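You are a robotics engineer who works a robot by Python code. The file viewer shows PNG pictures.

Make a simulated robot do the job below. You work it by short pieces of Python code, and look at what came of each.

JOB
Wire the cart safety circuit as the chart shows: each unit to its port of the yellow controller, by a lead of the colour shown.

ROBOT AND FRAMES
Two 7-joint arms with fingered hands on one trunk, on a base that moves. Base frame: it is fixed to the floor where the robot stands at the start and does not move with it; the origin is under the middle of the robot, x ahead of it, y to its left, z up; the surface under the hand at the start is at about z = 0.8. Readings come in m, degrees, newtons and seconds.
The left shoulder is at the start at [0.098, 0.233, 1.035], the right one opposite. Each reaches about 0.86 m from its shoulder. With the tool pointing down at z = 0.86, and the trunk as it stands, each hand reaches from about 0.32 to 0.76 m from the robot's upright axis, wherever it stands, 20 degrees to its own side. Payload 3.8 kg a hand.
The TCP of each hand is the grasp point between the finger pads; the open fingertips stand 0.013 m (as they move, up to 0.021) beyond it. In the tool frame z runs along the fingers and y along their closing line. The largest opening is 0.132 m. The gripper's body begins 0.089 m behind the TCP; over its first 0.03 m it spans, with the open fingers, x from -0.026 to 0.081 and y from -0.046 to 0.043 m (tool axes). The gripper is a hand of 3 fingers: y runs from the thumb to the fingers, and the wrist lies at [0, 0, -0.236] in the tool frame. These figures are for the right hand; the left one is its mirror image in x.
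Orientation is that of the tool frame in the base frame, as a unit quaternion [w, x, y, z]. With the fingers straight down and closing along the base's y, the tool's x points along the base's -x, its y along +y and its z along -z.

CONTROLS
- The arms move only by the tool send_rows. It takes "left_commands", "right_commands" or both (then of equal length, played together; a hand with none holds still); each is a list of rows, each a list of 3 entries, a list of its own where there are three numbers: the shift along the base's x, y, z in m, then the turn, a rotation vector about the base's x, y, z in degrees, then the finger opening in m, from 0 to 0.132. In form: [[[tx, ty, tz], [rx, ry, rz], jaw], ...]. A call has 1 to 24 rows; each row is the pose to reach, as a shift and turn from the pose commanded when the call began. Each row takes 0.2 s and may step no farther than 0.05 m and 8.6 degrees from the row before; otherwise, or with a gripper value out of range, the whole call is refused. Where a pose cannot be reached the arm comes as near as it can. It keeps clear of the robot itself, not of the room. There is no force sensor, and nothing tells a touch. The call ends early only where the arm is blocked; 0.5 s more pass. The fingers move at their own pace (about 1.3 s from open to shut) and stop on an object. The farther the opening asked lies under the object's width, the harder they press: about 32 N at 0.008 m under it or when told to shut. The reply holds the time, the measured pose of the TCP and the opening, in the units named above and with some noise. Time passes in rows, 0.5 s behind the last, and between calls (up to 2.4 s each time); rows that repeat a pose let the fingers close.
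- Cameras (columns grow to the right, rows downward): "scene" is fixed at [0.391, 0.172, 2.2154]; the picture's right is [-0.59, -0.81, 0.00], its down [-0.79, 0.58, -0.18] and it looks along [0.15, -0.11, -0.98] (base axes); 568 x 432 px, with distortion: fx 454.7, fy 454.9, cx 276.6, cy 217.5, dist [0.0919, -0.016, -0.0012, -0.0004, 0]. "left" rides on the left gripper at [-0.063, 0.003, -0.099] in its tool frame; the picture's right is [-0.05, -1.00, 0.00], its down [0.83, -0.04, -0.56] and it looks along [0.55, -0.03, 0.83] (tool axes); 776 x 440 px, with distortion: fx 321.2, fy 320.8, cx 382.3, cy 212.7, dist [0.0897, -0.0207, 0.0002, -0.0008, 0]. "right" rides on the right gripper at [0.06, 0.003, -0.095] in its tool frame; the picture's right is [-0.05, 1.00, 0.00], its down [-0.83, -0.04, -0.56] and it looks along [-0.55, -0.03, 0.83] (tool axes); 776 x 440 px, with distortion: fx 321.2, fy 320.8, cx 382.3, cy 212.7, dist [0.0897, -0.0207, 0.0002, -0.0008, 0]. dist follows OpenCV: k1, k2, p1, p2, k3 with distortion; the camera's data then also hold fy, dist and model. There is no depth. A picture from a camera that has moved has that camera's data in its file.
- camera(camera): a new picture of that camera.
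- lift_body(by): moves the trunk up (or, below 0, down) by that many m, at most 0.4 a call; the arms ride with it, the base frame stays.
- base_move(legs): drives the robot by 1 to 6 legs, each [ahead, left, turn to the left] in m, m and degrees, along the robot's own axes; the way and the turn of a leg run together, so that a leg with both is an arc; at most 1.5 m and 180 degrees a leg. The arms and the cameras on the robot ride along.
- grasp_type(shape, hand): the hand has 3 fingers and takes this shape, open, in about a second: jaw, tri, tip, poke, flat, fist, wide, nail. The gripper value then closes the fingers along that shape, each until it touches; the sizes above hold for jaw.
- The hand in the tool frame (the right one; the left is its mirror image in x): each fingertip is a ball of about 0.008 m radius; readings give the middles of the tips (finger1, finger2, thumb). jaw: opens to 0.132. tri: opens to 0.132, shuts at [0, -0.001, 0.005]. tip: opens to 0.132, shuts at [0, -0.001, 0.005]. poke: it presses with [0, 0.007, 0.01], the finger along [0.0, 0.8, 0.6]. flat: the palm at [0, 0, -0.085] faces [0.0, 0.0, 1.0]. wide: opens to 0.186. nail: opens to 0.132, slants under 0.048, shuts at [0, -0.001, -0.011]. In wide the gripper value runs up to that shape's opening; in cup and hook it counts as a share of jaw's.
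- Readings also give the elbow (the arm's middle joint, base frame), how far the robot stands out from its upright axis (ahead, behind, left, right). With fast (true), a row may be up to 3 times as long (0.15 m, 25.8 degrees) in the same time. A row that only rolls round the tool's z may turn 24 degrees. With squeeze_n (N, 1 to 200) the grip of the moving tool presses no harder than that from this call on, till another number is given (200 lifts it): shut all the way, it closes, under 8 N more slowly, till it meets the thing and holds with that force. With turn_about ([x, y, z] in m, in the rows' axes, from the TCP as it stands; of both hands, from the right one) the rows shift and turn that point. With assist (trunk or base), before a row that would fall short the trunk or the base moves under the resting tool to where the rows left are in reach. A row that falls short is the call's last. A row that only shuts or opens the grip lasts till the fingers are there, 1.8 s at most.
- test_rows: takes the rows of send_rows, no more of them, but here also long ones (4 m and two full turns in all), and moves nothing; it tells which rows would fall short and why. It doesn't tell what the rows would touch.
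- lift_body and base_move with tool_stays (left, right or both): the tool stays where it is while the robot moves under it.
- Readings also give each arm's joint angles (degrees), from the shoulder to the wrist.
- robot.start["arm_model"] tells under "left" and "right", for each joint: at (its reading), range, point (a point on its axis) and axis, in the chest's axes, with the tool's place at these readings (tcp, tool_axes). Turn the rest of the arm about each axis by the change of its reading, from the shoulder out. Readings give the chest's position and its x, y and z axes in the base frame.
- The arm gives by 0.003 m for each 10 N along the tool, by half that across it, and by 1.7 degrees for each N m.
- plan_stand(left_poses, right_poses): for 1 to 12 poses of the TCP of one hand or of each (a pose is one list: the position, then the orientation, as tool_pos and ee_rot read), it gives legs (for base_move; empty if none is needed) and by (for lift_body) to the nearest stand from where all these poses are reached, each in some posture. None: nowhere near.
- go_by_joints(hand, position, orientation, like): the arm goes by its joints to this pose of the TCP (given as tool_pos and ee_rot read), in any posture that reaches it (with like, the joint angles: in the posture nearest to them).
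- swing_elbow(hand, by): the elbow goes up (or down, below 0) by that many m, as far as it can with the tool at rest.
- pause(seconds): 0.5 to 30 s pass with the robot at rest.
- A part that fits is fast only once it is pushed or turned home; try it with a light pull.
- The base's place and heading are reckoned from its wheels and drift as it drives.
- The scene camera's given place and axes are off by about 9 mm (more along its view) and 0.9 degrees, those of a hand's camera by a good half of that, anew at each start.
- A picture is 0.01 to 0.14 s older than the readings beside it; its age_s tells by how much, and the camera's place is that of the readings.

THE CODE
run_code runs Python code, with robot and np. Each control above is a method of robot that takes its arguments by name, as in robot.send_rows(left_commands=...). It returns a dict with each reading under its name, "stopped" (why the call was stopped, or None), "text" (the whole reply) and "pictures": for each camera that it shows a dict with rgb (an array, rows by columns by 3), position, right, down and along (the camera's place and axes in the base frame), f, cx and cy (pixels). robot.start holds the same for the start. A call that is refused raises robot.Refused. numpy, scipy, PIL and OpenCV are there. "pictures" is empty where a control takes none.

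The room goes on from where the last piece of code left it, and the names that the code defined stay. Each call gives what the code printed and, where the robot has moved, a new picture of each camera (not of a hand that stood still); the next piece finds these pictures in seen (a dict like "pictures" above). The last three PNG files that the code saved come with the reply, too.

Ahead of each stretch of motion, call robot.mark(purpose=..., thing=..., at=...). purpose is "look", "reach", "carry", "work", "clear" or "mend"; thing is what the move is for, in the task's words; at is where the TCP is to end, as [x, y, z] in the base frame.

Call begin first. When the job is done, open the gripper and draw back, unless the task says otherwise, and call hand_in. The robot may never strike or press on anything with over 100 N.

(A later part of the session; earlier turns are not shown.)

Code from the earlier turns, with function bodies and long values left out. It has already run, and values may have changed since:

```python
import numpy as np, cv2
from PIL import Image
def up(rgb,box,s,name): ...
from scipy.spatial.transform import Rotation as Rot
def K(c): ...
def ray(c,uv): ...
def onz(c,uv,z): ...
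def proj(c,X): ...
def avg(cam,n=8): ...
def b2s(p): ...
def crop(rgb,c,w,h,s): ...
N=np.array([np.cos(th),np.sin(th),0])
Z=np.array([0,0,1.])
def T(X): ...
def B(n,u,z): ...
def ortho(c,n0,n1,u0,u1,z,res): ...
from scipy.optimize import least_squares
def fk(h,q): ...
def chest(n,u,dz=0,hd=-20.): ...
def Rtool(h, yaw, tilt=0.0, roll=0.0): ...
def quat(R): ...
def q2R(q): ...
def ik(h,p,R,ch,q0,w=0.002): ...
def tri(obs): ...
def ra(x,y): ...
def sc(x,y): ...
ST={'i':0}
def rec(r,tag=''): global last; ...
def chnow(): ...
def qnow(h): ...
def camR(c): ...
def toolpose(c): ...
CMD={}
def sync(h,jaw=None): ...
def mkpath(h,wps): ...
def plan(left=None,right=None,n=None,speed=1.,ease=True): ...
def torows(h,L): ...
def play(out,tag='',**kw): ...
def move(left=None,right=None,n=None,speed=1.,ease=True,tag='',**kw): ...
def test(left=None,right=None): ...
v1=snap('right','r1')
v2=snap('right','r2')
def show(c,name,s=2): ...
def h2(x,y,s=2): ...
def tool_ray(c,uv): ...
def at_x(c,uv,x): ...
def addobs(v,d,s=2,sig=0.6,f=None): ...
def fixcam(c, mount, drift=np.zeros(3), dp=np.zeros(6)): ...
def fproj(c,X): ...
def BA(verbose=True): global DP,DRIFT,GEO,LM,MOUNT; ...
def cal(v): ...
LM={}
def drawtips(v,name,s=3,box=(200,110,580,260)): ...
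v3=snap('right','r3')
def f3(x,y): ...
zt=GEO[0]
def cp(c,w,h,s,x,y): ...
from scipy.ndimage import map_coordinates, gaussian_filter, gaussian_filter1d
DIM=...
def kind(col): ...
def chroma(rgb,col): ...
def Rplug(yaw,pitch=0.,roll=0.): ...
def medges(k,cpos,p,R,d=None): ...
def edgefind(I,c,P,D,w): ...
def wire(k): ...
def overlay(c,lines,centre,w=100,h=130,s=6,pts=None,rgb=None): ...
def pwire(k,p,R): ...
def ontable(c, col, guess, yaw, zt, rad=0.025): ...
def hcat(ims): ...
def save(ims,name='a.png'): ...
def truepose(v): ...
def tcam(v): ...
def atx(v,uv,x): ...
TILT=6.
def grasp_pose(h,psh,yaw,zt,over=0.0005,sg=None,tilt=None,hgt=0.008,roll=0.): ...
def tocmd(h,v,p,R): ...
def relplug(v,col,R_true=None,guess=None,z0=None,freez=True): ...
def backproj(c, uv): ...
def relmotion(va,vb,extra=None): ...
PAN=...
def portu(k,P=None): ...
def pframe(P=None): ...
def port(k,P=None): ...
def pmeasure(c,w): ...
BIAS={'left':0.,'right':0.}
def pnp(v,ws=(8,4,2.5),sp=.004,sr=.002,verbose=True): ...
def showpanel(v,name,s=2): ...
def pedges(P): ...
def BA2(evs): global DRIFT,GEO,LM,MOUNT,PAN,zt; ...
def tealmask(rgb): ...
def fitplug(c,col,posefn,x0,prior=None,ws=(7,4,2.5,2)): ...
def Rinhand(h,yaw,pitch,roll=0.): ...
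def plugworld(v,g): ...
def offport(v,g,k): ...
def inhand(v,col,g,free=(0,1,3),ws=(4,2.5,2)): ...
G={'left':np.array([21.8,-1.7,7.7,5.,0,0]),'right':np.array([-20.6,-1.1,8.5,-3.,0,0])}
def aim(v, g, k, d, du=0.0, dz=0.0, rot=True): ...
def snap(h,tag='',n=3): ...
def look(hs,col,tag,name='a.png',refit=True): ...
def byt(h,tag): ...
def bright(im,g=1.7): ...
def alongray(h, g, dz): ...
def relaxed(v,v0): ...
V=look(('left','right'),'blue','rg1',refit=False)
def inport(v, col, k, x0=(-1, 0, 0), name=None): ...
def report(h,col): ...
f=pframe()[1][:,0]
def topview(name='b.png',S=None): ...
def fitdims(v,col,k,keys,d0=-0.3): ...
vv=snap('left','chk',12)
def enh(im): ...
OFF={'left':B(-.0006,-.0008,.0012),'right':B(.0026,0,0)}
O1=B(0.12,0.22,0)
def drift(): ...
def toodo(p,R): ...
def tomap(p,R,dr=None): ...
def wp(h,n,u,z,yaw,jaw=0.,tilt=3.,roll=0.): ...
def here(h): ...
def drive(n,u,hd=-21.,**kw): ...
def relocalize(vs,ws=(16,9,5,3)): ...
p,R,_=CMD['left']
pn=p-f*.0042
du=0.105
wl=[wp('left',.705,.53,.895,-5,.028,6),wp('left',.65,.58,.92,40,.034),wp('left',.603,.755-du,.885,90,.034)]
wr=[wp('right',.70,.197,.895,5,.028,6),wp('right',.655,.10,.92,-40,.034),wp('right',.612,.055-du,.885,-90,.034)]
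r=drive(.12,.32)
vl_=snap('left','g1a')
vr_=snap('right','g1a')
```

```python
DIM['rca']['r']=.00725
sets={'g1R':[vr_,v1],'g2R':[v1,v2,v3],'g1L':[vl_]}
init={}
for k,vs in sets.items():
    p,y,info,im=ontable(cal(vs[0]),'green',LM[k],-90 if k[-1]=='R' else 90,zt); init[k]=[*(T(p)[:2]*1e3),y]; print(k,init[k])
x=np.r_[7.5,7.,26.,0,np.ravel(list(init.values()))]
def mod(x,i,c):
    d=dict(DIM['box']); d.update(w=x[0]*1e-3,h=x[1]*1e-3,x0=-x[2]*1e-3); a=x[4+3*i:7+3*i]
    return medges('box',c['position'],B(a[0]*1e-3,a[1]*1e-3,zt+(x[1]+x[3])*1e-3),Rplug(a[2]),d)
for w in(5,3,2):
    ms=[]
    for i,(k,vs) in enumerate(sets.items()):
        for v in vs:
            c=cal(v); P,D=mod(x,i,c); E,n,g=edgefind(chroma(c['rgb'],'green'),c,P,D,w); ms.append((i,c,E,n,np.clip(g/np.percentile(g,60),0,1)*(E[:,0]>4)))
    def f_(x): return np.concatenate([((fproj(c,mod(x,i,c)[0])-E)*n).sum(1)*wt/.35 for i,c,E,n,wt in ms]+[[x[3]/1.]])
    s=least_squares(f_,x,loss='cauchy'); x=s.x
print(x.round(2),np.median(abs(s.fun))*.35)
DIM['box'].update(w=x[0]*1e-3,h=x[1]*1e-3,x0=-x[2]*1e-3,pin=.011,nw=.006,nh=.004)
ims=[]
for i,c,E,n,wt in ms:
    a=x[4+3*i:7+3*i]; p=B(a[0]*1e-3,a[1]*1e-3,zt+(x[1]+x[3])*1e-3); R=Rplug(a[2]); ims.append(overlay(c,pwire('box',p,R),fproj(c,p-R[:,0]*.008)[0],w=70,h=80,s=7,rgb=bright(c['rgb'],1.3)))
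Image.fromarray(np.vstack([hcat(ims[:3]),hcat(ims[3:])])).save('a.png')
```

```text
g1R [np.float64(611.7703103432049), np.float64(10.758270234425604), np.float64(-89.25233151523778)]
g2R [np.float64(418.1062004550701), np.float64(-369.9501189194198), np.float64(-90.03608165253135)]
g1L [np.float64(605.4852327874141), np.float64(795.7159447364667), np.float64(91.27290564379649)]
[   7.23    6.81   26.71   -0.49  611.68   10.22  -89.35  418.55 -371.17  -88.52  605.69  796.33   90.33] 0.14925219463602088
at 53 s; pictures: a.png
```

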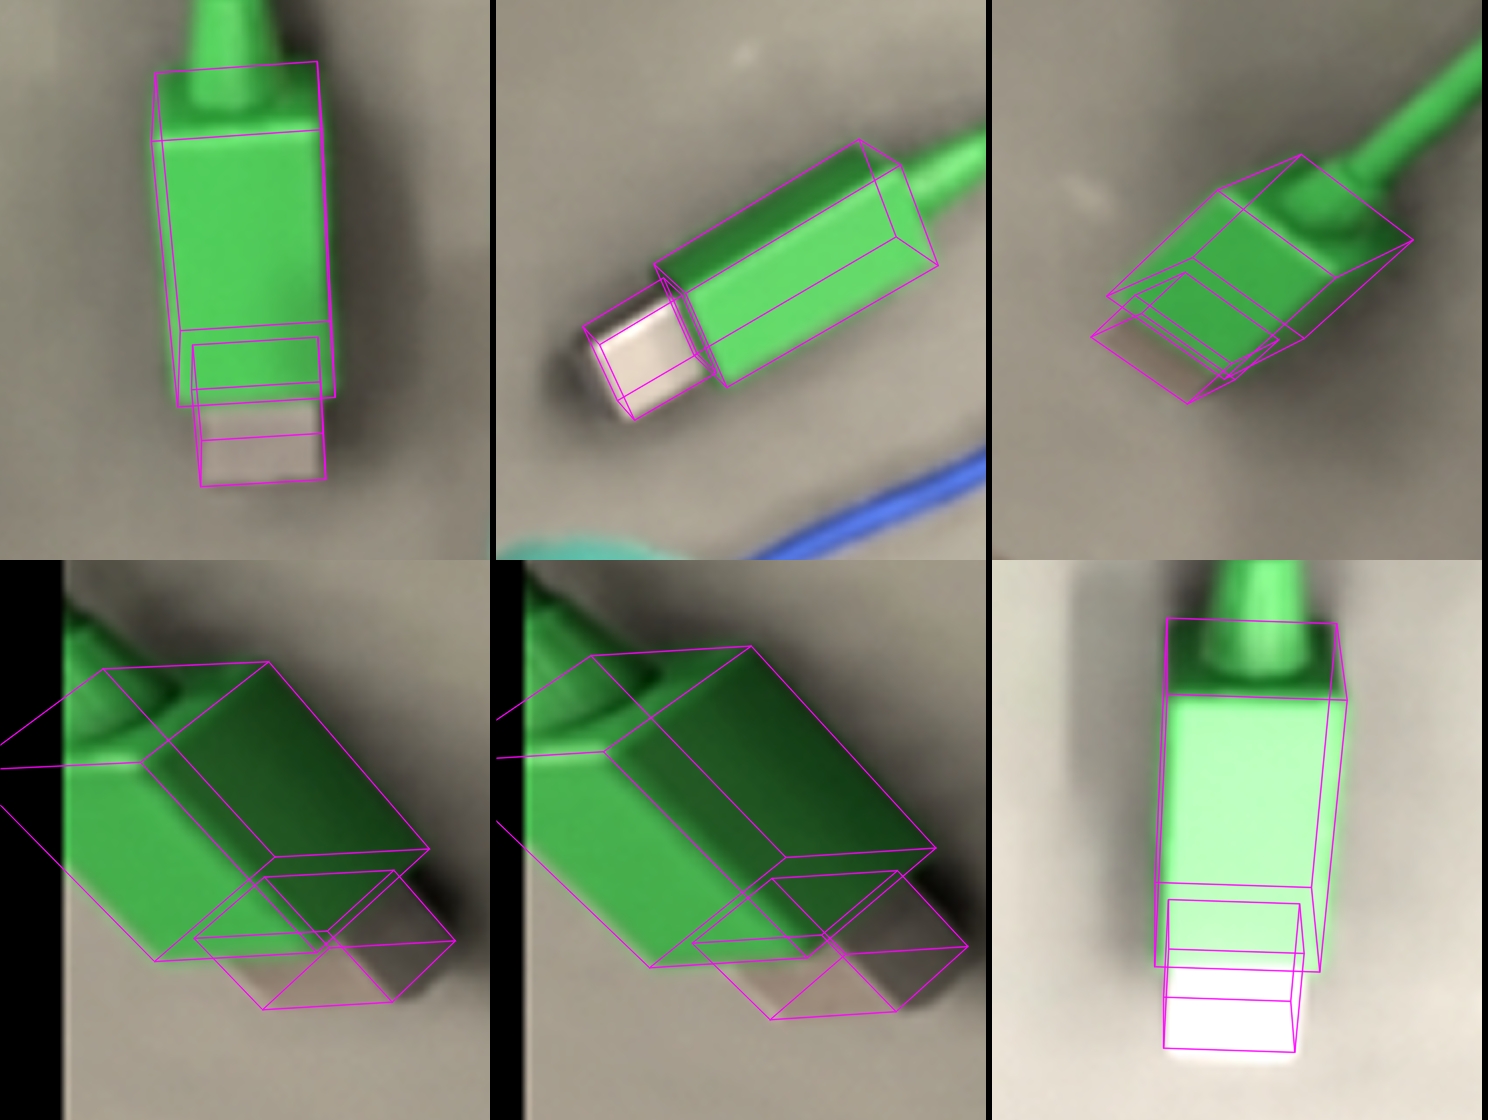

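```python
zt=0.8045
DIM['box'].update(nw=.00585,nh=.004,pin=.011)
def mappose(v): return tomap(*truepose(v),DRIFT.get(v['stand'],np.zeros(3)))
def tocmd(v,p,R):
    pt,Rt=truepose(v); p,R=toodo(p,R); c=v['cmd']; return c[0]+(p-pt),R@Rt.T@c[1]
def grasp_pose(h,psh,yaw,ztab,over,sg,tilt,roll=0.):
    R=Rtool(h,yaw,tilt,roll); f_=Rplug(yaw)[:,0]; Gp=psh-f_*sg; Gp[2]=ztab+.008+0.012*np.sin(np.radians(tilt))-over
    return Gp-R@[0,-0.0005,0.005],R
def measure_table(v,col,guess,yaw):
    c=cal(v); ps,y,info,im=ontable(c,col,guess,yaw,zt)
    x,i2=fitplug(c,col,lambda x:(B(*x[:3])*1e-3,Rplug(x[3])),[*T(ps)*1e3,y],ws=(2.5,2))
    print(' ',v['hand'],'on table',(T(ps)*1e3).round(1),round(y,1),'free',x.round(1),'tool',(T(mappose(v)[0])*1e3).round(1)); return ps,y,B(*x[:3])*1e-3,im
W={}; ims=[]; PG={}
for v,k,yaw in((vl_,'g1L',90),(vr_,'g1R',-90)):
    h=v['hand']; ps,y,pf,im=measure_table(v,'green',LM[k],yaw); ims.append(im); PG[h]=(ps,y)
    pc,Rc=tocmd(v,*grasp_pose(h,ps,y,zt,0.0005,.0205,3.)); W[h]=[(pc+Z*.03,Rc,0.028),(pc+Z*.005,Rc,0.026)]
r=move(left=W['left'],right=W['right'],speed=.7,tag='down g1')
def look_table(col,tag,hs=('left','right')):
    V={}; ims=[]
    for h in hs:
        v=snap(h,tag); V[h]=v; v['dp']=np.zeros(6)
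        if len(pmeasure(cal(v),5)[0])>12: pnp(v,ws=(6,3,2.5),sp=.0015)
        ps,y=PG[h]; k=DIM[kind(col)]; ps,y,pf,im=measure_table(v,col,ps+Rplug(y)[:,0]*(k['x0']+k['x1'])/2,y); v['plug']=(ps,y,pf); ims.append(im)
    save(ims); return V
V=look_table('green','g1b')
```

```text
left on table [605.7 796.3 811.3] 90.3 free [605.8 794.5 814.   90.6] tool [614.6 747.8 885.2]
  right on table [611.7  10.3 811.3] -89.4 free [611.8  11.7 813.7 -89.4] tool [610.8  49.1 884.5]
down g1 left rows 4 cmd [0.6055 0.7754 0.8226] read [0.6045 0.7753 0.823 ] open 0.0275 q [105. 103. -78. 102.  99. -82.  24.]
down g1 right rows 4 cmd [0.6123 0.0303 0.8214] read [0.612  0.0277 0.8208] open 0.0243 q [107.  83. -72. 110.  95. -89.  51.]
  left on table [605.5 796.1 811.3] 90.4 free [605.6 795.6 812.   90.4] tool [605.5 776.3 823.6]
pnp right g1b 31 med 0.06 dp [-0.34  0.49  0.68] [0.01 0.01 0.02]
  right on table [611.9  10.4 811.3] -89.6 free [611.9  11.2 812.3 -89.7] tool [612.4  30.3 822.1]
at 54 s; pictures: scene, right, left, a.png
```

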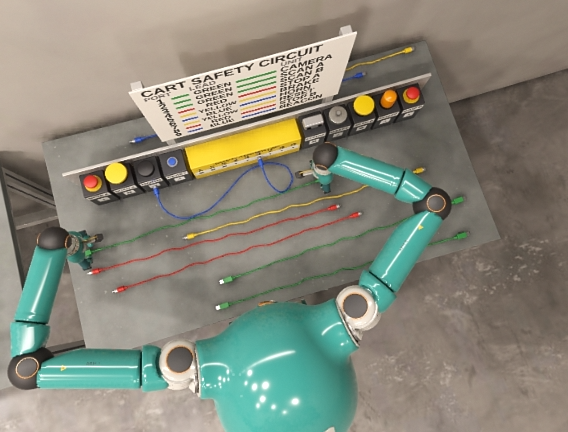

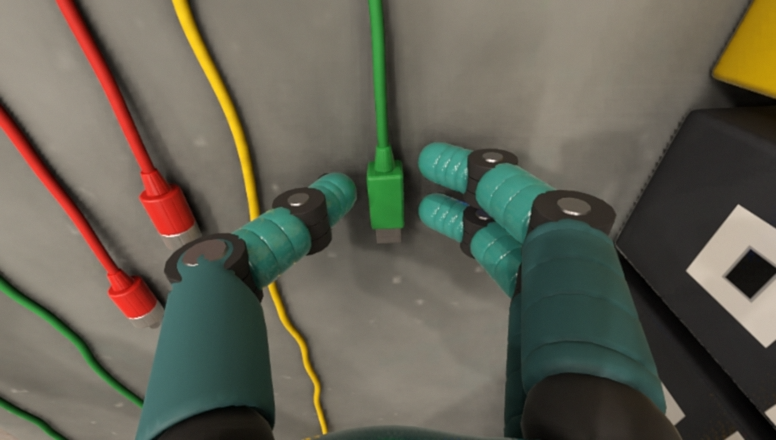

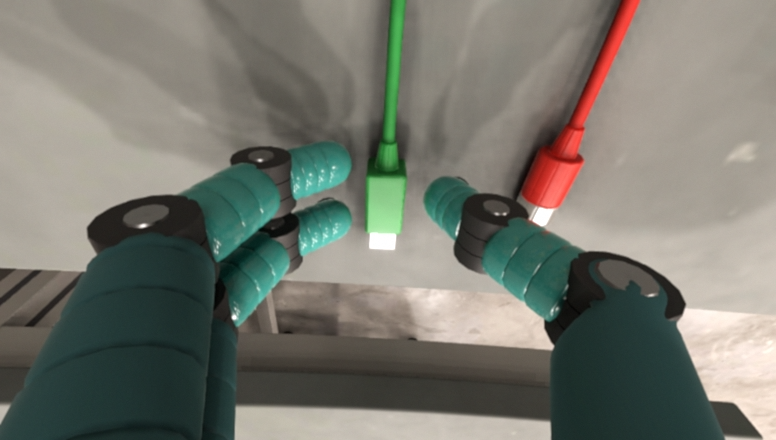

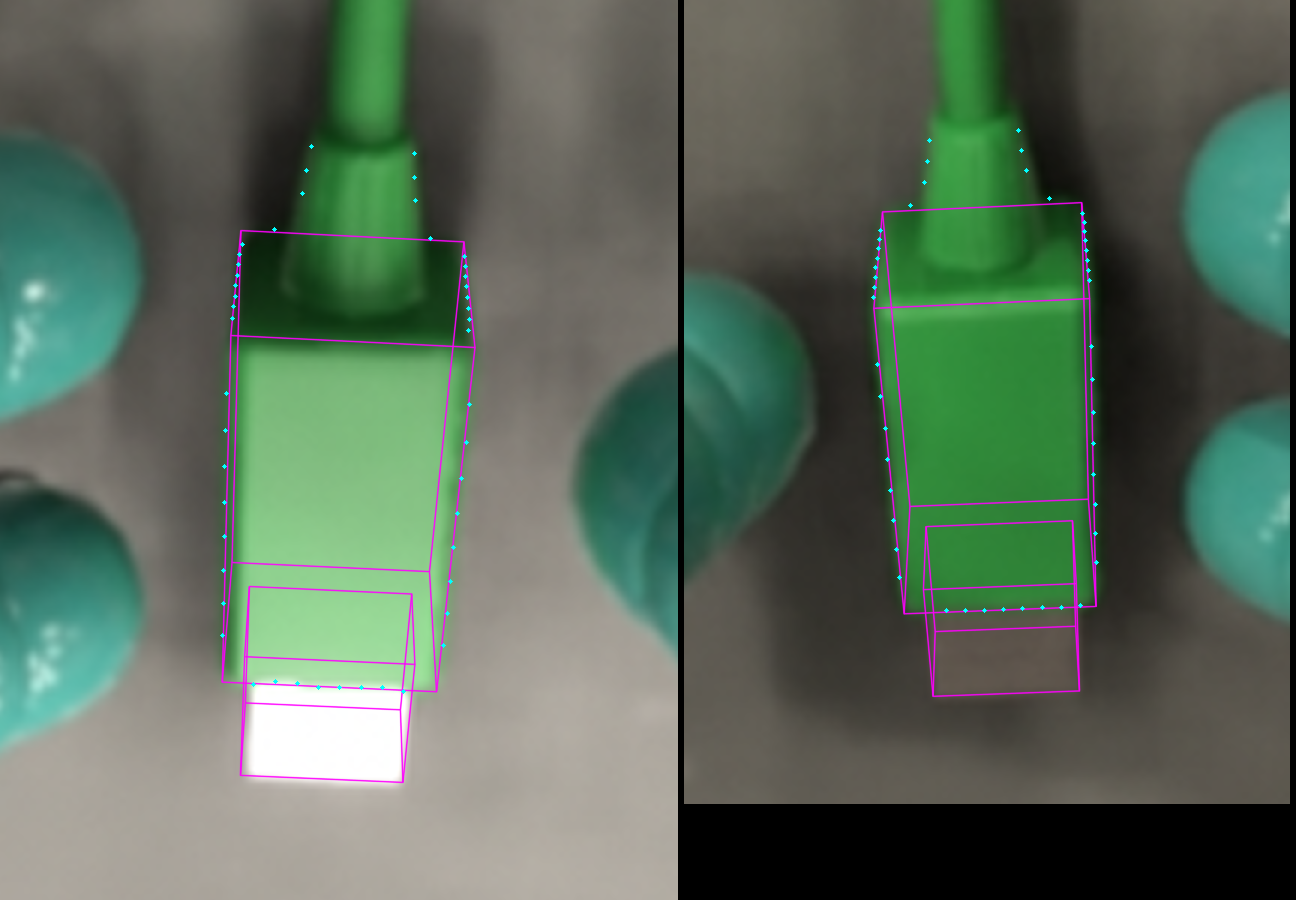

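```python
def gfrom(v,p,Rp):
    pt,Rt=mappose(v); e=Rot.from_matrix(Rplug(0).T@Rtool(v['hand'],0,TILT)@Rt.T@Rp).as_euler('ZYX',degrees=True)
    return np.r_[Rt.T@(p-pt)*1e3,e[0],-e[1],e[2]]
def close_on(V,col,over,sg,tilt=3.,roll={},sq=32,tag='close'):
    W={}
    for h,v in V.items():
        ps,y,pf=v['plug']; pc,Rc=tocmd(v,*grasp_pose(h,ps,y,zt,over[h] if isinstance(over,dict) else over,sg,tilt,roll.get(h,0.))); j=CMD[h][2]
        W[h]=[[pc+Z*.001,Rc,j],[pc,Rc,j],[pc,Rc,0.],[pc,Rc,0.]]
    r=play(W,tag,squeeze_n=sq); V2={}; ims=[]
    for h in V:
        v=snap(h,tag); V2[h]=v; v['dp']=np.zeros(6)
        if len(pmeasure(cal(v),5)[0])>12: pnp(v,ws=(6,3,2.5),sp=.0015)
        ps,y,pf=V[h]['plug']; g=gfrom(v,ps,Rplug(y)); g1,im,info=inhand(v,col,g,ws=(7,4,2.5,2)); g2,_,_=inhand(v,col,g1,free=(0,1,2,3)); G[h]=g1; ims.append(im)
        print(' ',h,r[h+'_fingertips'],'expected',g.round(1),'fit',g1.round(1),'free z',g2.round(1),'tool-cmd',(T(truepose(v)[0]-v['cmd'][0])*1e3).round(1),'before',(T(truepose(V[h])[0]-V[h]['cmd'][0])*1e3).round(1))
    save(ims); return V2
Vc=close_on(V,'green',0.0015,.0205,tag='g1c')
```

```text
g1c left rows 4 cmd [0.6062 0.7744 0.8156] read [0.6062 0.7752 0.8159] open 0.0095 q [104. 103. -79. 101.  99. -82.  24.]
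g1c right rows 4 cmd [0.6121 0.0312 0.8159] read [0.6124 0.0305 0.8153] open 0.0077 q [107.  83. -72. 110.  94. -89.  51.]
  left [[-0.0121, 0.0122, 0.004], [0.0117, 0.0153, 0.0057], [0.0002, -0.0099, 0.0025]] expected [20.7 -0.4  7.   0.2  2.8 -0.4] fit [22.3  0.8  7.   3.1  2.8 -0.4] free z [17.4  1.4  1.1  3.3  2.8 -0.4] tool-cmd [-0.4  0.5  1.5] before [-0.3  0.8  1. ]
pnp right g1c 27 med 0.08 dp [-0.79  0.03 -0.74] [ 0.01 -0.02 -0.02]
  right [[0.0123, 0.0091, 0.0047], [-0.0123, 0.0134, 0.0055], [0.0002, -0.0121, 0.0032]] expected [-20.1  -1.    6.7  -0.    2.8   0.1] fit [-21.   -0.4   6.7  -2.5   2.8   0.1] free z [-19.9  -0.3   5.3  -2.6   2.8   0.1] tool-cmd [ 1.4 -0.5  0.9] before [ 0.9 -0.1  0.7]
at 56 s; pictures: scene, right, left, a.png
```

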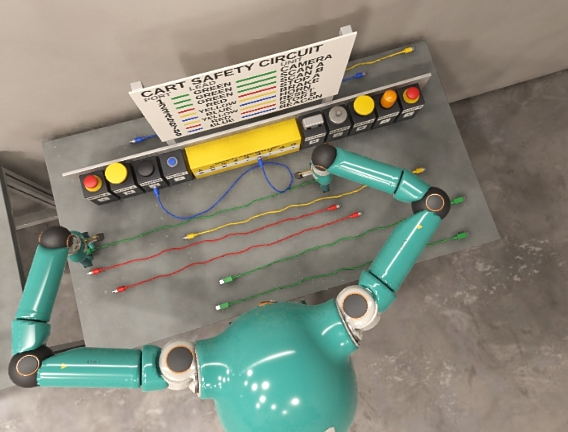

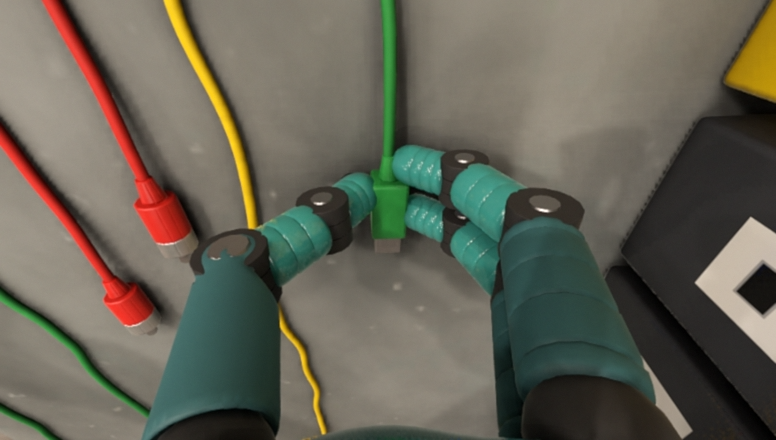

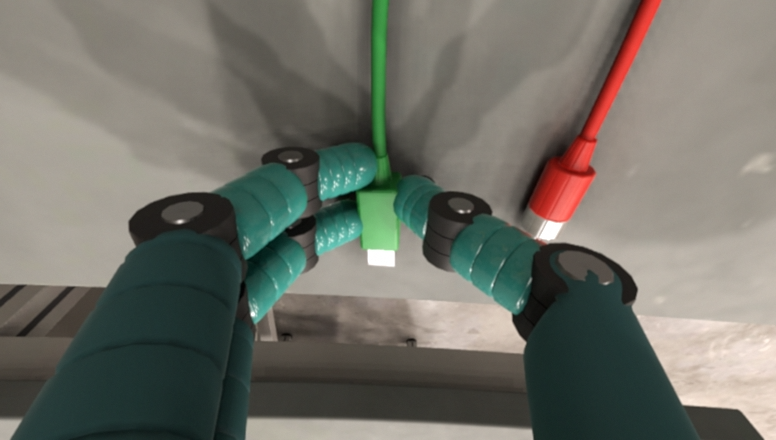

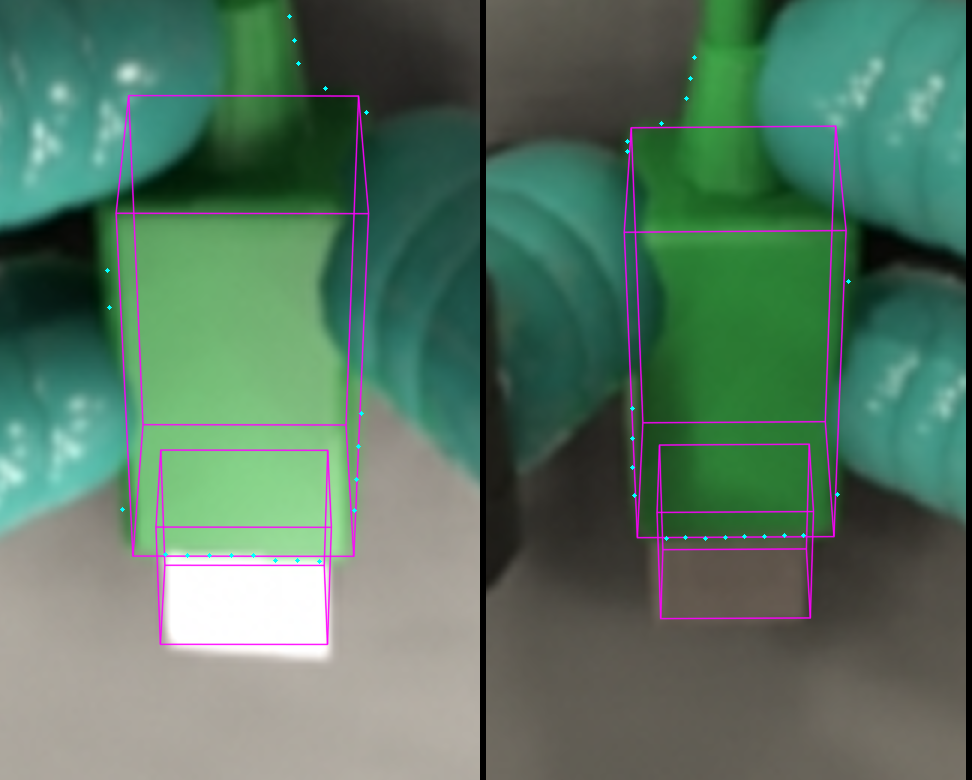

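```python
def nose_edges(k,cpos,p,R,d=None):
    d=d or DIM[k]; o=R.T@(cpos-p); P=[]; D=[]
    def add(X,t,out): n_=np.cross(t,X-o); n_/=np.linalg.norm(n_); P.append(X); D.append(n_*np.sign(n_@out))
    if k=='box':
        for y in np.linspace(-.75,.75,9)*d['nw']: add(np.array([d['pin'],y,d['nh']]),[0,1,0],np.array([1.,0,1]))
        for s in(-1,1):
            for x in np.linspace(.0045,d['pin']-.0012,6): add(np.array([x,s*d['nw'],d['nh']]),[1,0,0],np.array([0,s,0.]))
    else:
        up_=np.array([0,o[1],o[2]]); up_/=np.linalg.norm(up_); sd=np.cross([1,0,0],up_); ex=np.array([1.,0,0]); r=d['rc']
        for s in(-1,1):
            for x in np.linspace(-.007,-.001,5): add(ex*x+r*(s*sd+up_*.06),ex,s*sd)
        for a in np.radians([-62,-52,-42,-32,32,42,52,62]): add(ex*d['xc']+r*(np.cos(a)*up_+np.sin(a)*sd),-np.sin(a)*up_+np.cos(a)*sd,ex)
    return p+np.array(P)@R.T,np.array(D)@R.T
DIM['rca'].update(rc=.0072,xc=0.)
def edgemag(rgb,c,P,D,w):
    a=fproj(c,P); n=fproj(c,P+D*1e-4)-a; n/=np.linalg.norm(n,axis=1,keepdims=True)
    t=np.arange(-w-2,w+2.01,.25); S=a[:,None]+n[:,None]*t[None,:,None]; tn=np.c_[n[:,1],-n[:,0]][:,None]; I=rgb.astype(float).mean(2)
    pr=sum(map_coordinates(I,[(S+tn*e)[...,1],(S+tn*e)[...,0]],order=1,mode='nearest') for e in(-1,0,1))/3; g=abs(gaussian_filter1d(pr,3,axis=1,order=1)*4)
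    i=np.where(np.abs(t)<=w,g,-1e9).argmax(1); ar=np.arange(len(P)); y0,y1,y2=g[ar,i-1],g[ar,i],g[ar,i+1]
    off=t[i]+.25*np.clip((y0-y2)/(2*(y0-2*y1+y2)-1e-9),-.5,.5)
    return a+n*off[:,None],n,y1*(abs(off)<w-.1)
def plugedges(c,col,p,R,w,nose=True):
    k=kind(col); I=chroma(c['rgb'],col); TM=tealmask(c['rgb']); P,D=medges(k,c['position'],p,R); E,n,g=edgefind(I,c,P,D,w)
    wt=np.clip(g/np.percentile(g,60),0,1)*(np.linalg.norm(E-fproj(c,P),axis=1)<w-.1)
    q=E+n*3; wt*=map_coordinates(I,[q[:,1],q[:,0]],order=1,mode='nearest')<0.35*np.percentile(map_coordinates(I,[(E-3*n)[:,1],(E-3*n)[:,0]],order=1,mode='nearest'),70)+6
    Pl=(P-p)@R; wt*=np.where(Pl[:,0]<DIM[k]['x0']-.002,.5,1)
    if nose:
        P2,D2=nose_edges(k,c['position'],p,R); E2,n2,g2=edgemag(c['rgb'],c,P2,D2,min(w,3)); P=np.r_[P,P2]; E=np.r_[E,E2]; n=np.r_[n,n2]; wt=np.r_[wt,np.clip((g2-1.5)/5,0,1)*.8]
    for d in(1.5,3.,-1.5):
        q=E+n*d; wt=wt*(map_coordinates(TM,[q[:,1],q[:,0]],order=1,mode='nearest')<.3)
    return (P-p)@R,E,n,wt
def fit2(c,col,fn,x0,sig,ws=(6,4,2.5,2),nose=True,xp=None):
    x=np.array(x0,float); xp=np.array(x0 if xp is None else xp,float); sig=np.array(sig,float)
    for w in ws:
        Pl,E,n,wt=plugedges(c,col,*fn(x),w,nose and w<=4)
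        def res(y): p,R=fn(y); return ((fproj(c,p+Pl@R.T)-E)*n).sum(1)
        for it in range(6):
            r=res(x); sc_=(.5 if w<3 else 1.2); rw=wt/np.sqrt(1+(r/sc_)**2)/.6
            J=np.stack([(res(x+e*1e-3)-r)/1e-3 for e in np.eye(len(x))],1); A=np.vstack([J*rw[:,None],np.diag(1/sig)]); x=x+np.linalg.lstsq(A,-np.r_[r*rw,(x-xp)/sig],rcond=None)[0]
    return x,dict(rms=float(np.median(abs(res(x))[wt>.2])),E=E[wt>.2],sd=np.sqrt(np.diag(np.linalg.inv(A.T@A))))
def inhand2(v,col,g,sz=.01,sp=.01,sr=None,ws=(6,4,2.5,2),nose=True):
    h=v['hand']; c=tcam(v); fn=lambda y:(y[:3]*1e-3,Rinhand(h,*y[3:])); sr=sr or (10 if col=='green' else .01)
    x,info=fit2(c,col,fn,g,[10,10,sz,10,sp,sr],ws,nose); p,R=fn(x)
    return x,overlay(c,pwire(kind(col),p,R),fproj(c,p-R[:,0]*.010)[0],pts=info['E'],w=80,h=130,s=6,rgb=bright(c['rgb'],1.25)),info
ims=[]
for h in('left','right'):
    v=V[h]; g=gfrom(v,v['plug'][0],Rplug(v['plug'][1])); x,im,info=inhand2(v,'green',g,sz=5,sp=10); print(h,'open',g.round(1),x.round(1),info['sd'].round(1),info['rms'])
    v=Vc[h]
    for sz,sp in((5,10),(.7,1.5)):
        x,im,info=inhand2(v,'green',G[h],sz=sz,sp=sp); print(h,'closed',x.round(1),info['sd'].round(1),info['rms']); ims.append(im)
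Image.fromarray(hcat(ims)).resize((1520,610)).save('a.png')
```

```text
left open [19.1  0.  13.4  0.2  2.9  0.2] [18.6  0.1 12.6  0.2  3.8  0.2] [0.5 0.2 0.6 0.3 0.8 1.1] 0.2886729361510343
left closed [21.2  0.5  6.8  4.8 -8.   5.5] [1.4 0.1 1.3 0.5 5.6 1.2] 0.26009046931161567
left closed [22.7  0.4  6.9  5.2  5.1  5.9] [0.5 0.1 0.6 0.4 0.8 1. ] 0.26571447228204115
right open [-19.3  -0.7  11.7   0.    3.3   0. ] [-18.6  -0.5  10.7   0.2   3.6   0.7] [0.5 0.1 0.6 0.2 1.  0.9] 0.12051169260430265
right closed [-20.5  -0.8   5.9  -4.1   4.2  -2.4] [0.7 0.1 0.8 0.4 1.4 1.2] 0.113784853424589
right closed [-20.8  -0.8   6.4  -4.    3.7  -2.3] [0.5 0.1 0.6 0.4 1.  1.2] 0.16817889937267122
at 56 s; pictures: a.png
```

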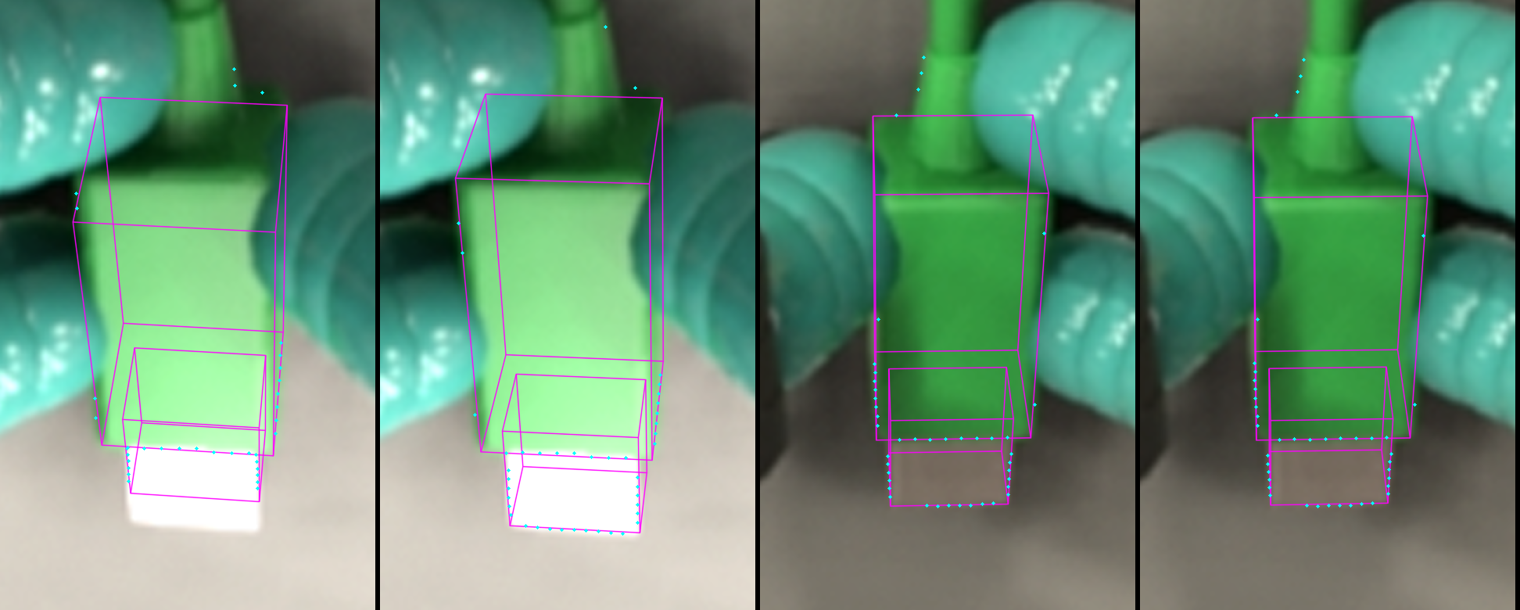

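```python
ROFF={'left':np.eye(3),'right':np.eye(3)}
def setoff(v):
    h=v['hand']; p,R=truepose(v); OFF[h]=p-v['cmd'][0]; ROFF[h]=R@v['cmd'][1].T
def cmdof(h,p,R):
    p,R=toodo(p,R); return p-OFF[h],ROFF[h].T@R
def pose_for(h,g,k,d,dz=0.,du=0.,roll=0.):
    o,Rp=pframe(); R=Rp@Rot.from_euler('x',roll,degrees=True).as_matrix()@Rinhand(h,*g[3:]).T
    return cmdof(h,port(k)+Rp@np.array([-d,du,dz])*1e-3-R@(g[:3]*1e-3),R)
for h in V: setoff(V[h]); G[h]=inhand2(Vc[h],'green',G[h],sz=.7,sp=1.5)[0]; G[h][2]+=0.4
PORT={'left':'SCANA','right':'p2'}
def carry_wps(h,mid,d=22,dz=4):
    p0=here(h); k=PORT[h]; s=1 if h=='left' else -1
    return [wp(h,*m) for m in mid]+[(*pose_for(h,G[h],k,d+14,dz+14),0.),(*pose_for(h,G[h],k,d,dz),0.)]
wl=carry_wps('left',[(.603,.768,.85,90),(.62,.70,.90,55),(.645,.63,.905,15)])
wr=carry_wps('right',[(.600,.04,.85,-90),(.612,.17,.92,-55),(.64,.31,.915,-15)])
robot.mark(purpose='carry',thing='green lead to SCAN A and port 2',at=(port('p2')-N*.02).tolist())
r=move(left=wl,right=wr,speed=.9,tag='carry g1'); print(r['left_fingertips'],r['right_fingertips'])
def look(hs,col,tag,name='a.png',refit=True,sz=.01,sp=None,ws=(6,4,2.5,2)):
    ims=[]; sp=sp or (1. if col=='green' else .01)
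    for h in hs:
        v=snap(h,tag); v['dp']=np.zeros(6); pnp(v,ws=(8,4,2.5),verbose=False); g,im,info=inhand2(v,col,G[h],sz=sz,sp=sp,ws=ws); gf,_,inf2=inhand2(v,col,g,sz=4,sp=5,ws=(3,2))
        print('  ',h,len(v['pe'][0]),'g',g.round(1),'res %.2f'%info['rms'],'OFF PORT',offport(v,g,PORT[h]).round(1),'| free z,pitch',gf[[2,4]].round(1),inf2['sd'][[2,4]].round(1),'| tool-cmd',(T(truepose(v)[0]-v['cmd'][0])*1e3).round(1))
        if refit: G[h]=g
        v['g']=g; V[h]=v; ims+=[im,bright(crop(v['rgb'],(387,225),80,130,6),1.4)]
    Image.fromarray(hcat(ims)).resize((int(len(ims)*380),610),Image.LANCZOS).save(name)
look(('left','right'),'green','g1d')
```

```text
carry g1 left rows 17 cmd [0.6926 0.6101 0.8643] read [0.6921 0.6117 0.8635] open 0.0094 q [111.  80. -70.  89. 103. -89. -59.]
carry g1 right rows 17 cmd [0.688  0.3456 0.8639] read [0.6872 0.3448 0.8623] open 0.0075 q [122.  33. -70.  74.  91. -94. -26.]
[[-0.0121, 0.0122, 0.004], [0.0117, 0.0153, 0.0057], [0.0002, -0.0099, 0.0025]] [[0.0123, 0.0091, 0.0047], [-0.0123, 0.0134, 0.0055], [-0.0004, -0.0107, 0.0026]]
   left 130 g [23.7  0.7  7.3  3.8  6.2 10.1] res 0.39 OFF PORT [-21.5  -0.3   3.1  -1.1   1.    3.7] | free z,pitch [4.1 7. ] [0.7 0.9] | tool-cmd [-0.8  0.9  0.2]
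   right 119 g [-21.5  -0.4   6.8  -4.2   4.5  -5.9] res 0.57 OFF PORT [-22.4   1.2   5.    0.3   0.8  -3.7] | free z,pitch [9.8 9.2] [1.5 1.4] | tool-cmd [-0.1  0.4  1.6]
at 60 s; pictures: scene, right, left, a.png
```

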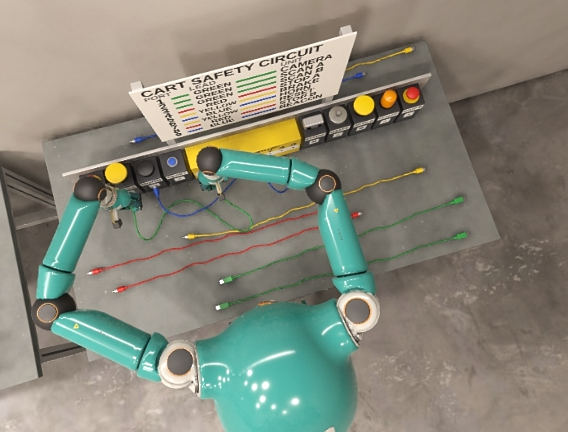

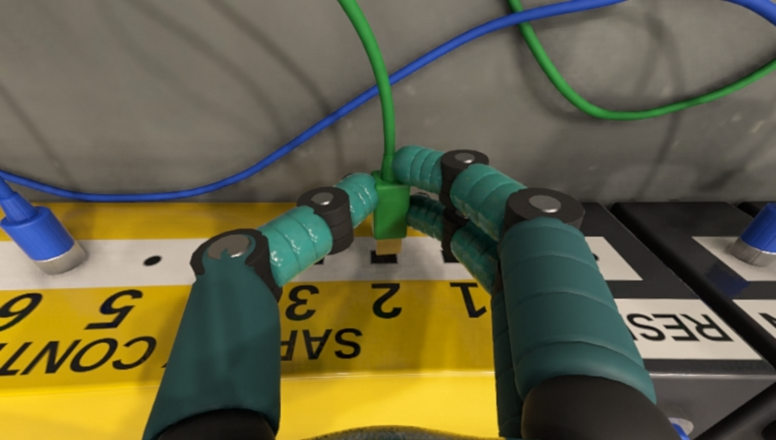

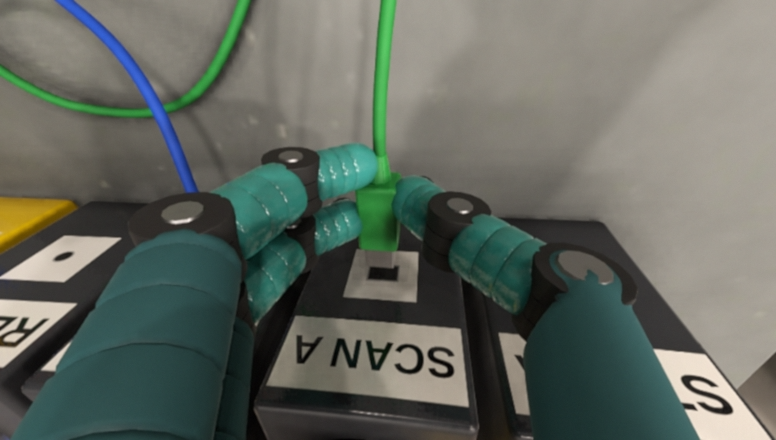

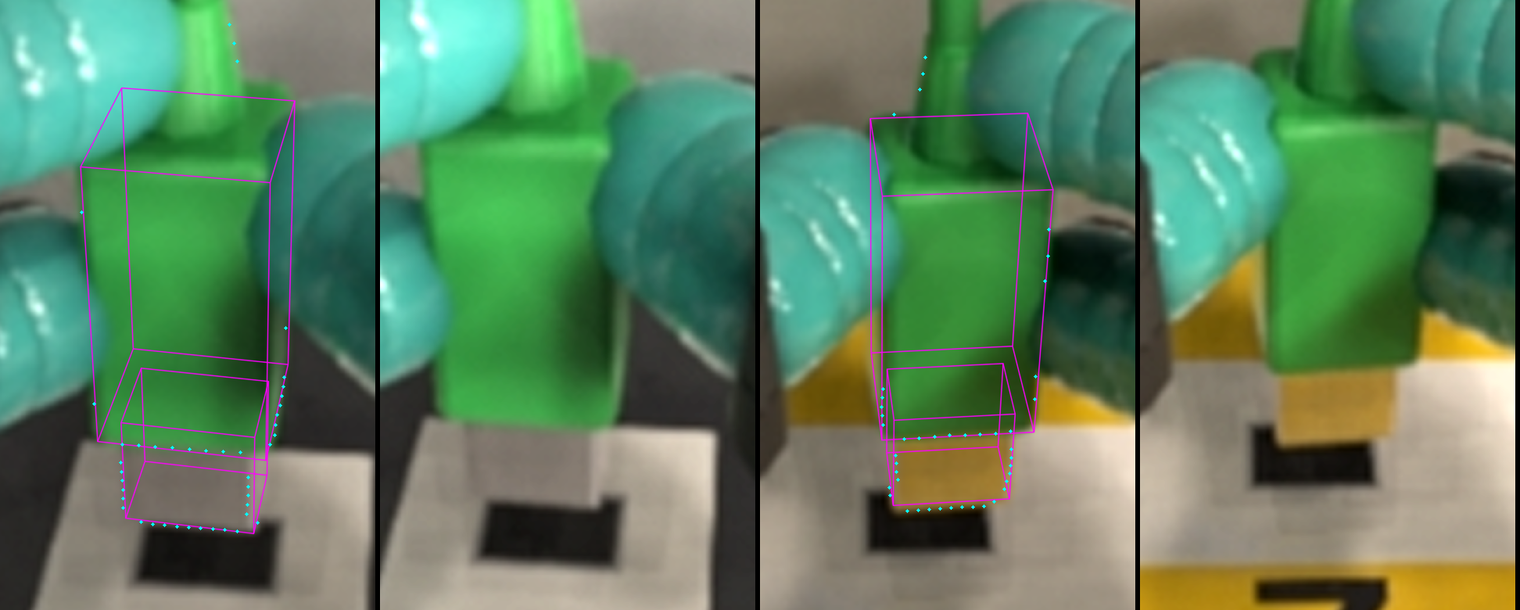

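```python
G['left'][0]-=.3; G['right'][1]+=0.1
def goto_port(ds,dz=0.,du=0.,rot=True,n=None,tag='',hs=None,**kw):
    W={}
    for h in hs or V:
        get=lambda a:a[h] if isinstance(a,dict) else a
        W[h]=[(*aim(V[h],G[h],PORT[h],d,du=get(du),dz=get(dz),rot=rot),0.) for d in get(ds)]
        if not rot: W[h]=[(p,CMD[h][1],j) for p,R,j in W[h]]
    r=move(left=W.get('left'),right=W.get('right'),n=n,tag=tag,**kw); print({h:r[h+'_fingertips'] for h in W}); return r
robot.mark(purpose='work',thing='plug the green lead into SCAN A and port 2',at=(port('p2')-N*.02).tolist())
goto_port([16,12.5],n=3,tag='mouth g1')
look(('left','right'),'green','g1e')
```

```text
mouth g1 left rows 3 cmd [0.702  0.6102 0.8614] read [0.7029 0.6106 0.861 ] open 0.0094 q [110.  79. -70.  85. 106. -88. -61.]
mouth g1 right rows 3 cmd [0.6979 0.3439 0.8591] read [0.698  0.3427 0.8584] open 0.0075 q [120.  34. -68.  72.  92. -92. -29.]
{'left': [[-0.0121, 0.0122, 0.004], [0.0117, 0.0153, 0.0057], [0.0002, -0.0099, 0.0025]], 'right': [[0.0123, 0.0091, 0.0047], [-0.0123, 0.0134, 0.0055], [-0.0004, -0.0107, 0.0026]]}
   left 123 g [23.7  0.6  7.3  5.1  7.3  8. ] res 0.17 OFF PORT [-12.3  -0.6  -0.8   1.6   0.9  -1.6] | free z,pitch [4.2 6.7] [0.7 0.9] | tool-cmd [-0.9  0.2 -0.5]
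   right 107 g [-21.8   0.4   6.8  -3.1   5.6  -1.1] res 0.41 OFF PORT [-12.8   0.2  -0.5   0.9   0.8   4.9] | free z,pitch [5.8 8.2] [0.9 1. ] | tool-cmd [-0.6 -0.1  1.2]
at 61 s; pictures: scene, right, left, a.png
```

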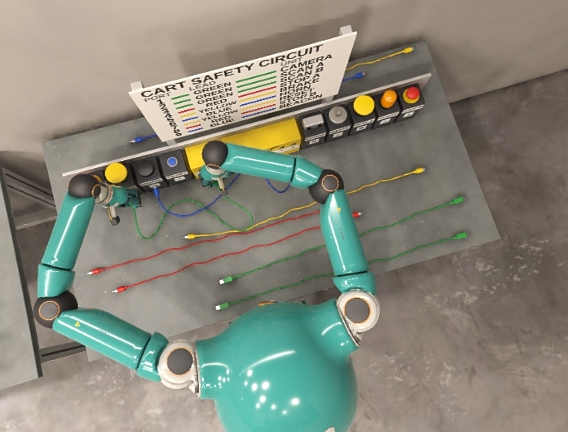

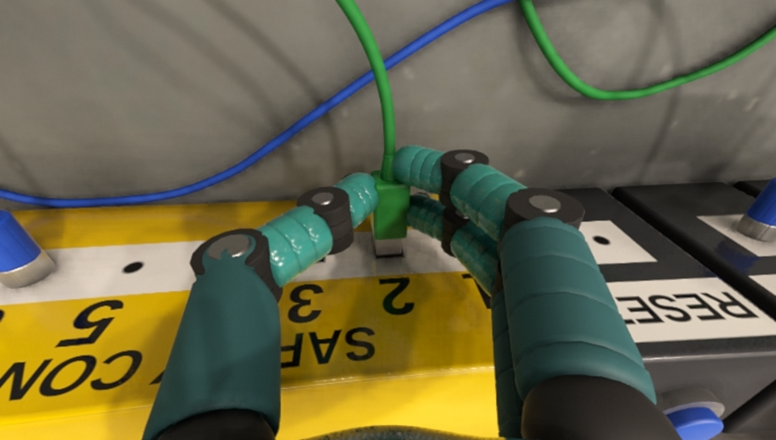

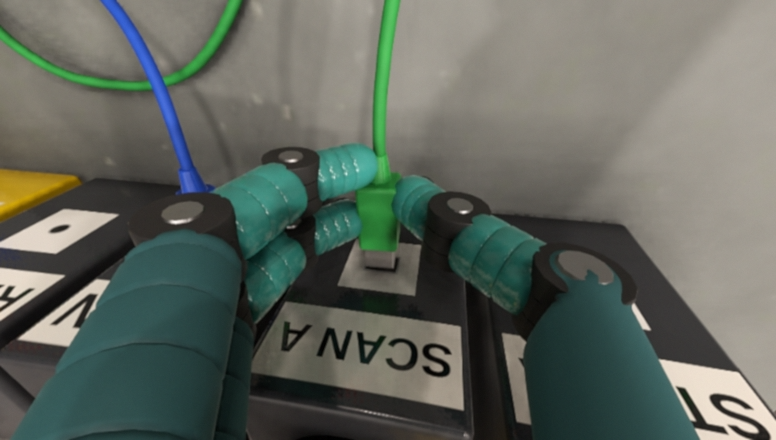

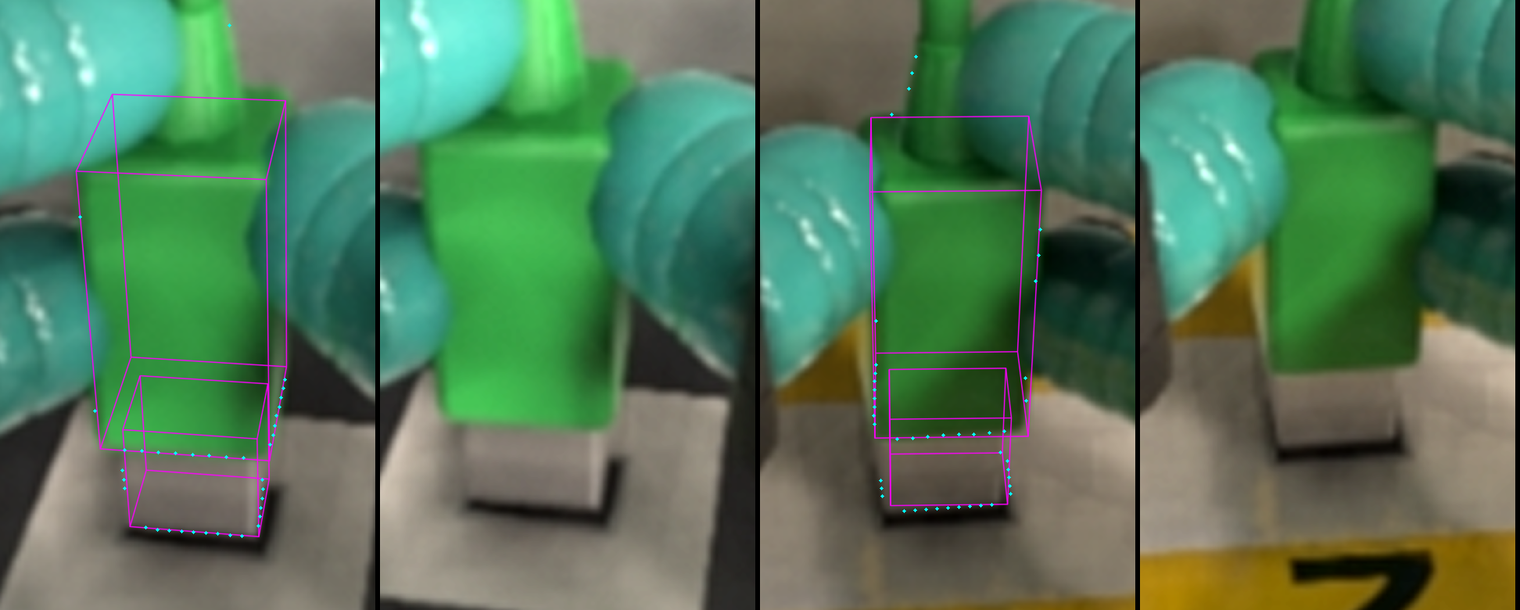

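```python
ims=[]
for h in('left','right'):
    v=V[h]; v['rgb']=avg(h,16)['rgb']; c=cal(v); o,Rp=pframe(); p,R=plugworld(v,G[h])
    mir=lambda X:X-2*np.outer((X-port(PORT[h]))@Rp[:,0],Rp[:,0])
    ce=fproj(c,port(PORT[h]))[0]+[0,15]; im=crop(v['rgb'],ce,80,80,9).astype(float)
    g=im.mean(2); ims.append(np.repeat(np.clip((g-gaussian_filter(g,60))*6+128,0,255).astype(np.uint8)[...,None],3,2))
    ch_=im[...,1]-(im[...,0]+im[...,2])/2; ims.append(np.repeat(np.clip((ch_-np.median(ch_))*22+128,0,255).astype(np.uint8)[...,None],3,2))
    d=DIM['box']; e=p+np.array([[0,-d['w'],d['h']],[0,d['w'],d['h']]])@R.T
    for q in fproj(c,mir(e)):
        for im in ims[-2:]: cv2.circle(im,tuple(np.int32((q-[int(ce[0]-40),int(ce[1]-40)]+.5)*9)),4,(255,0,0),1)
Image.fromarray(np.vstack([hcat(ims[:2]),hcat(ims[2:])])).save('a.png')
```

```text
at 61 s; pictures: a.png
```

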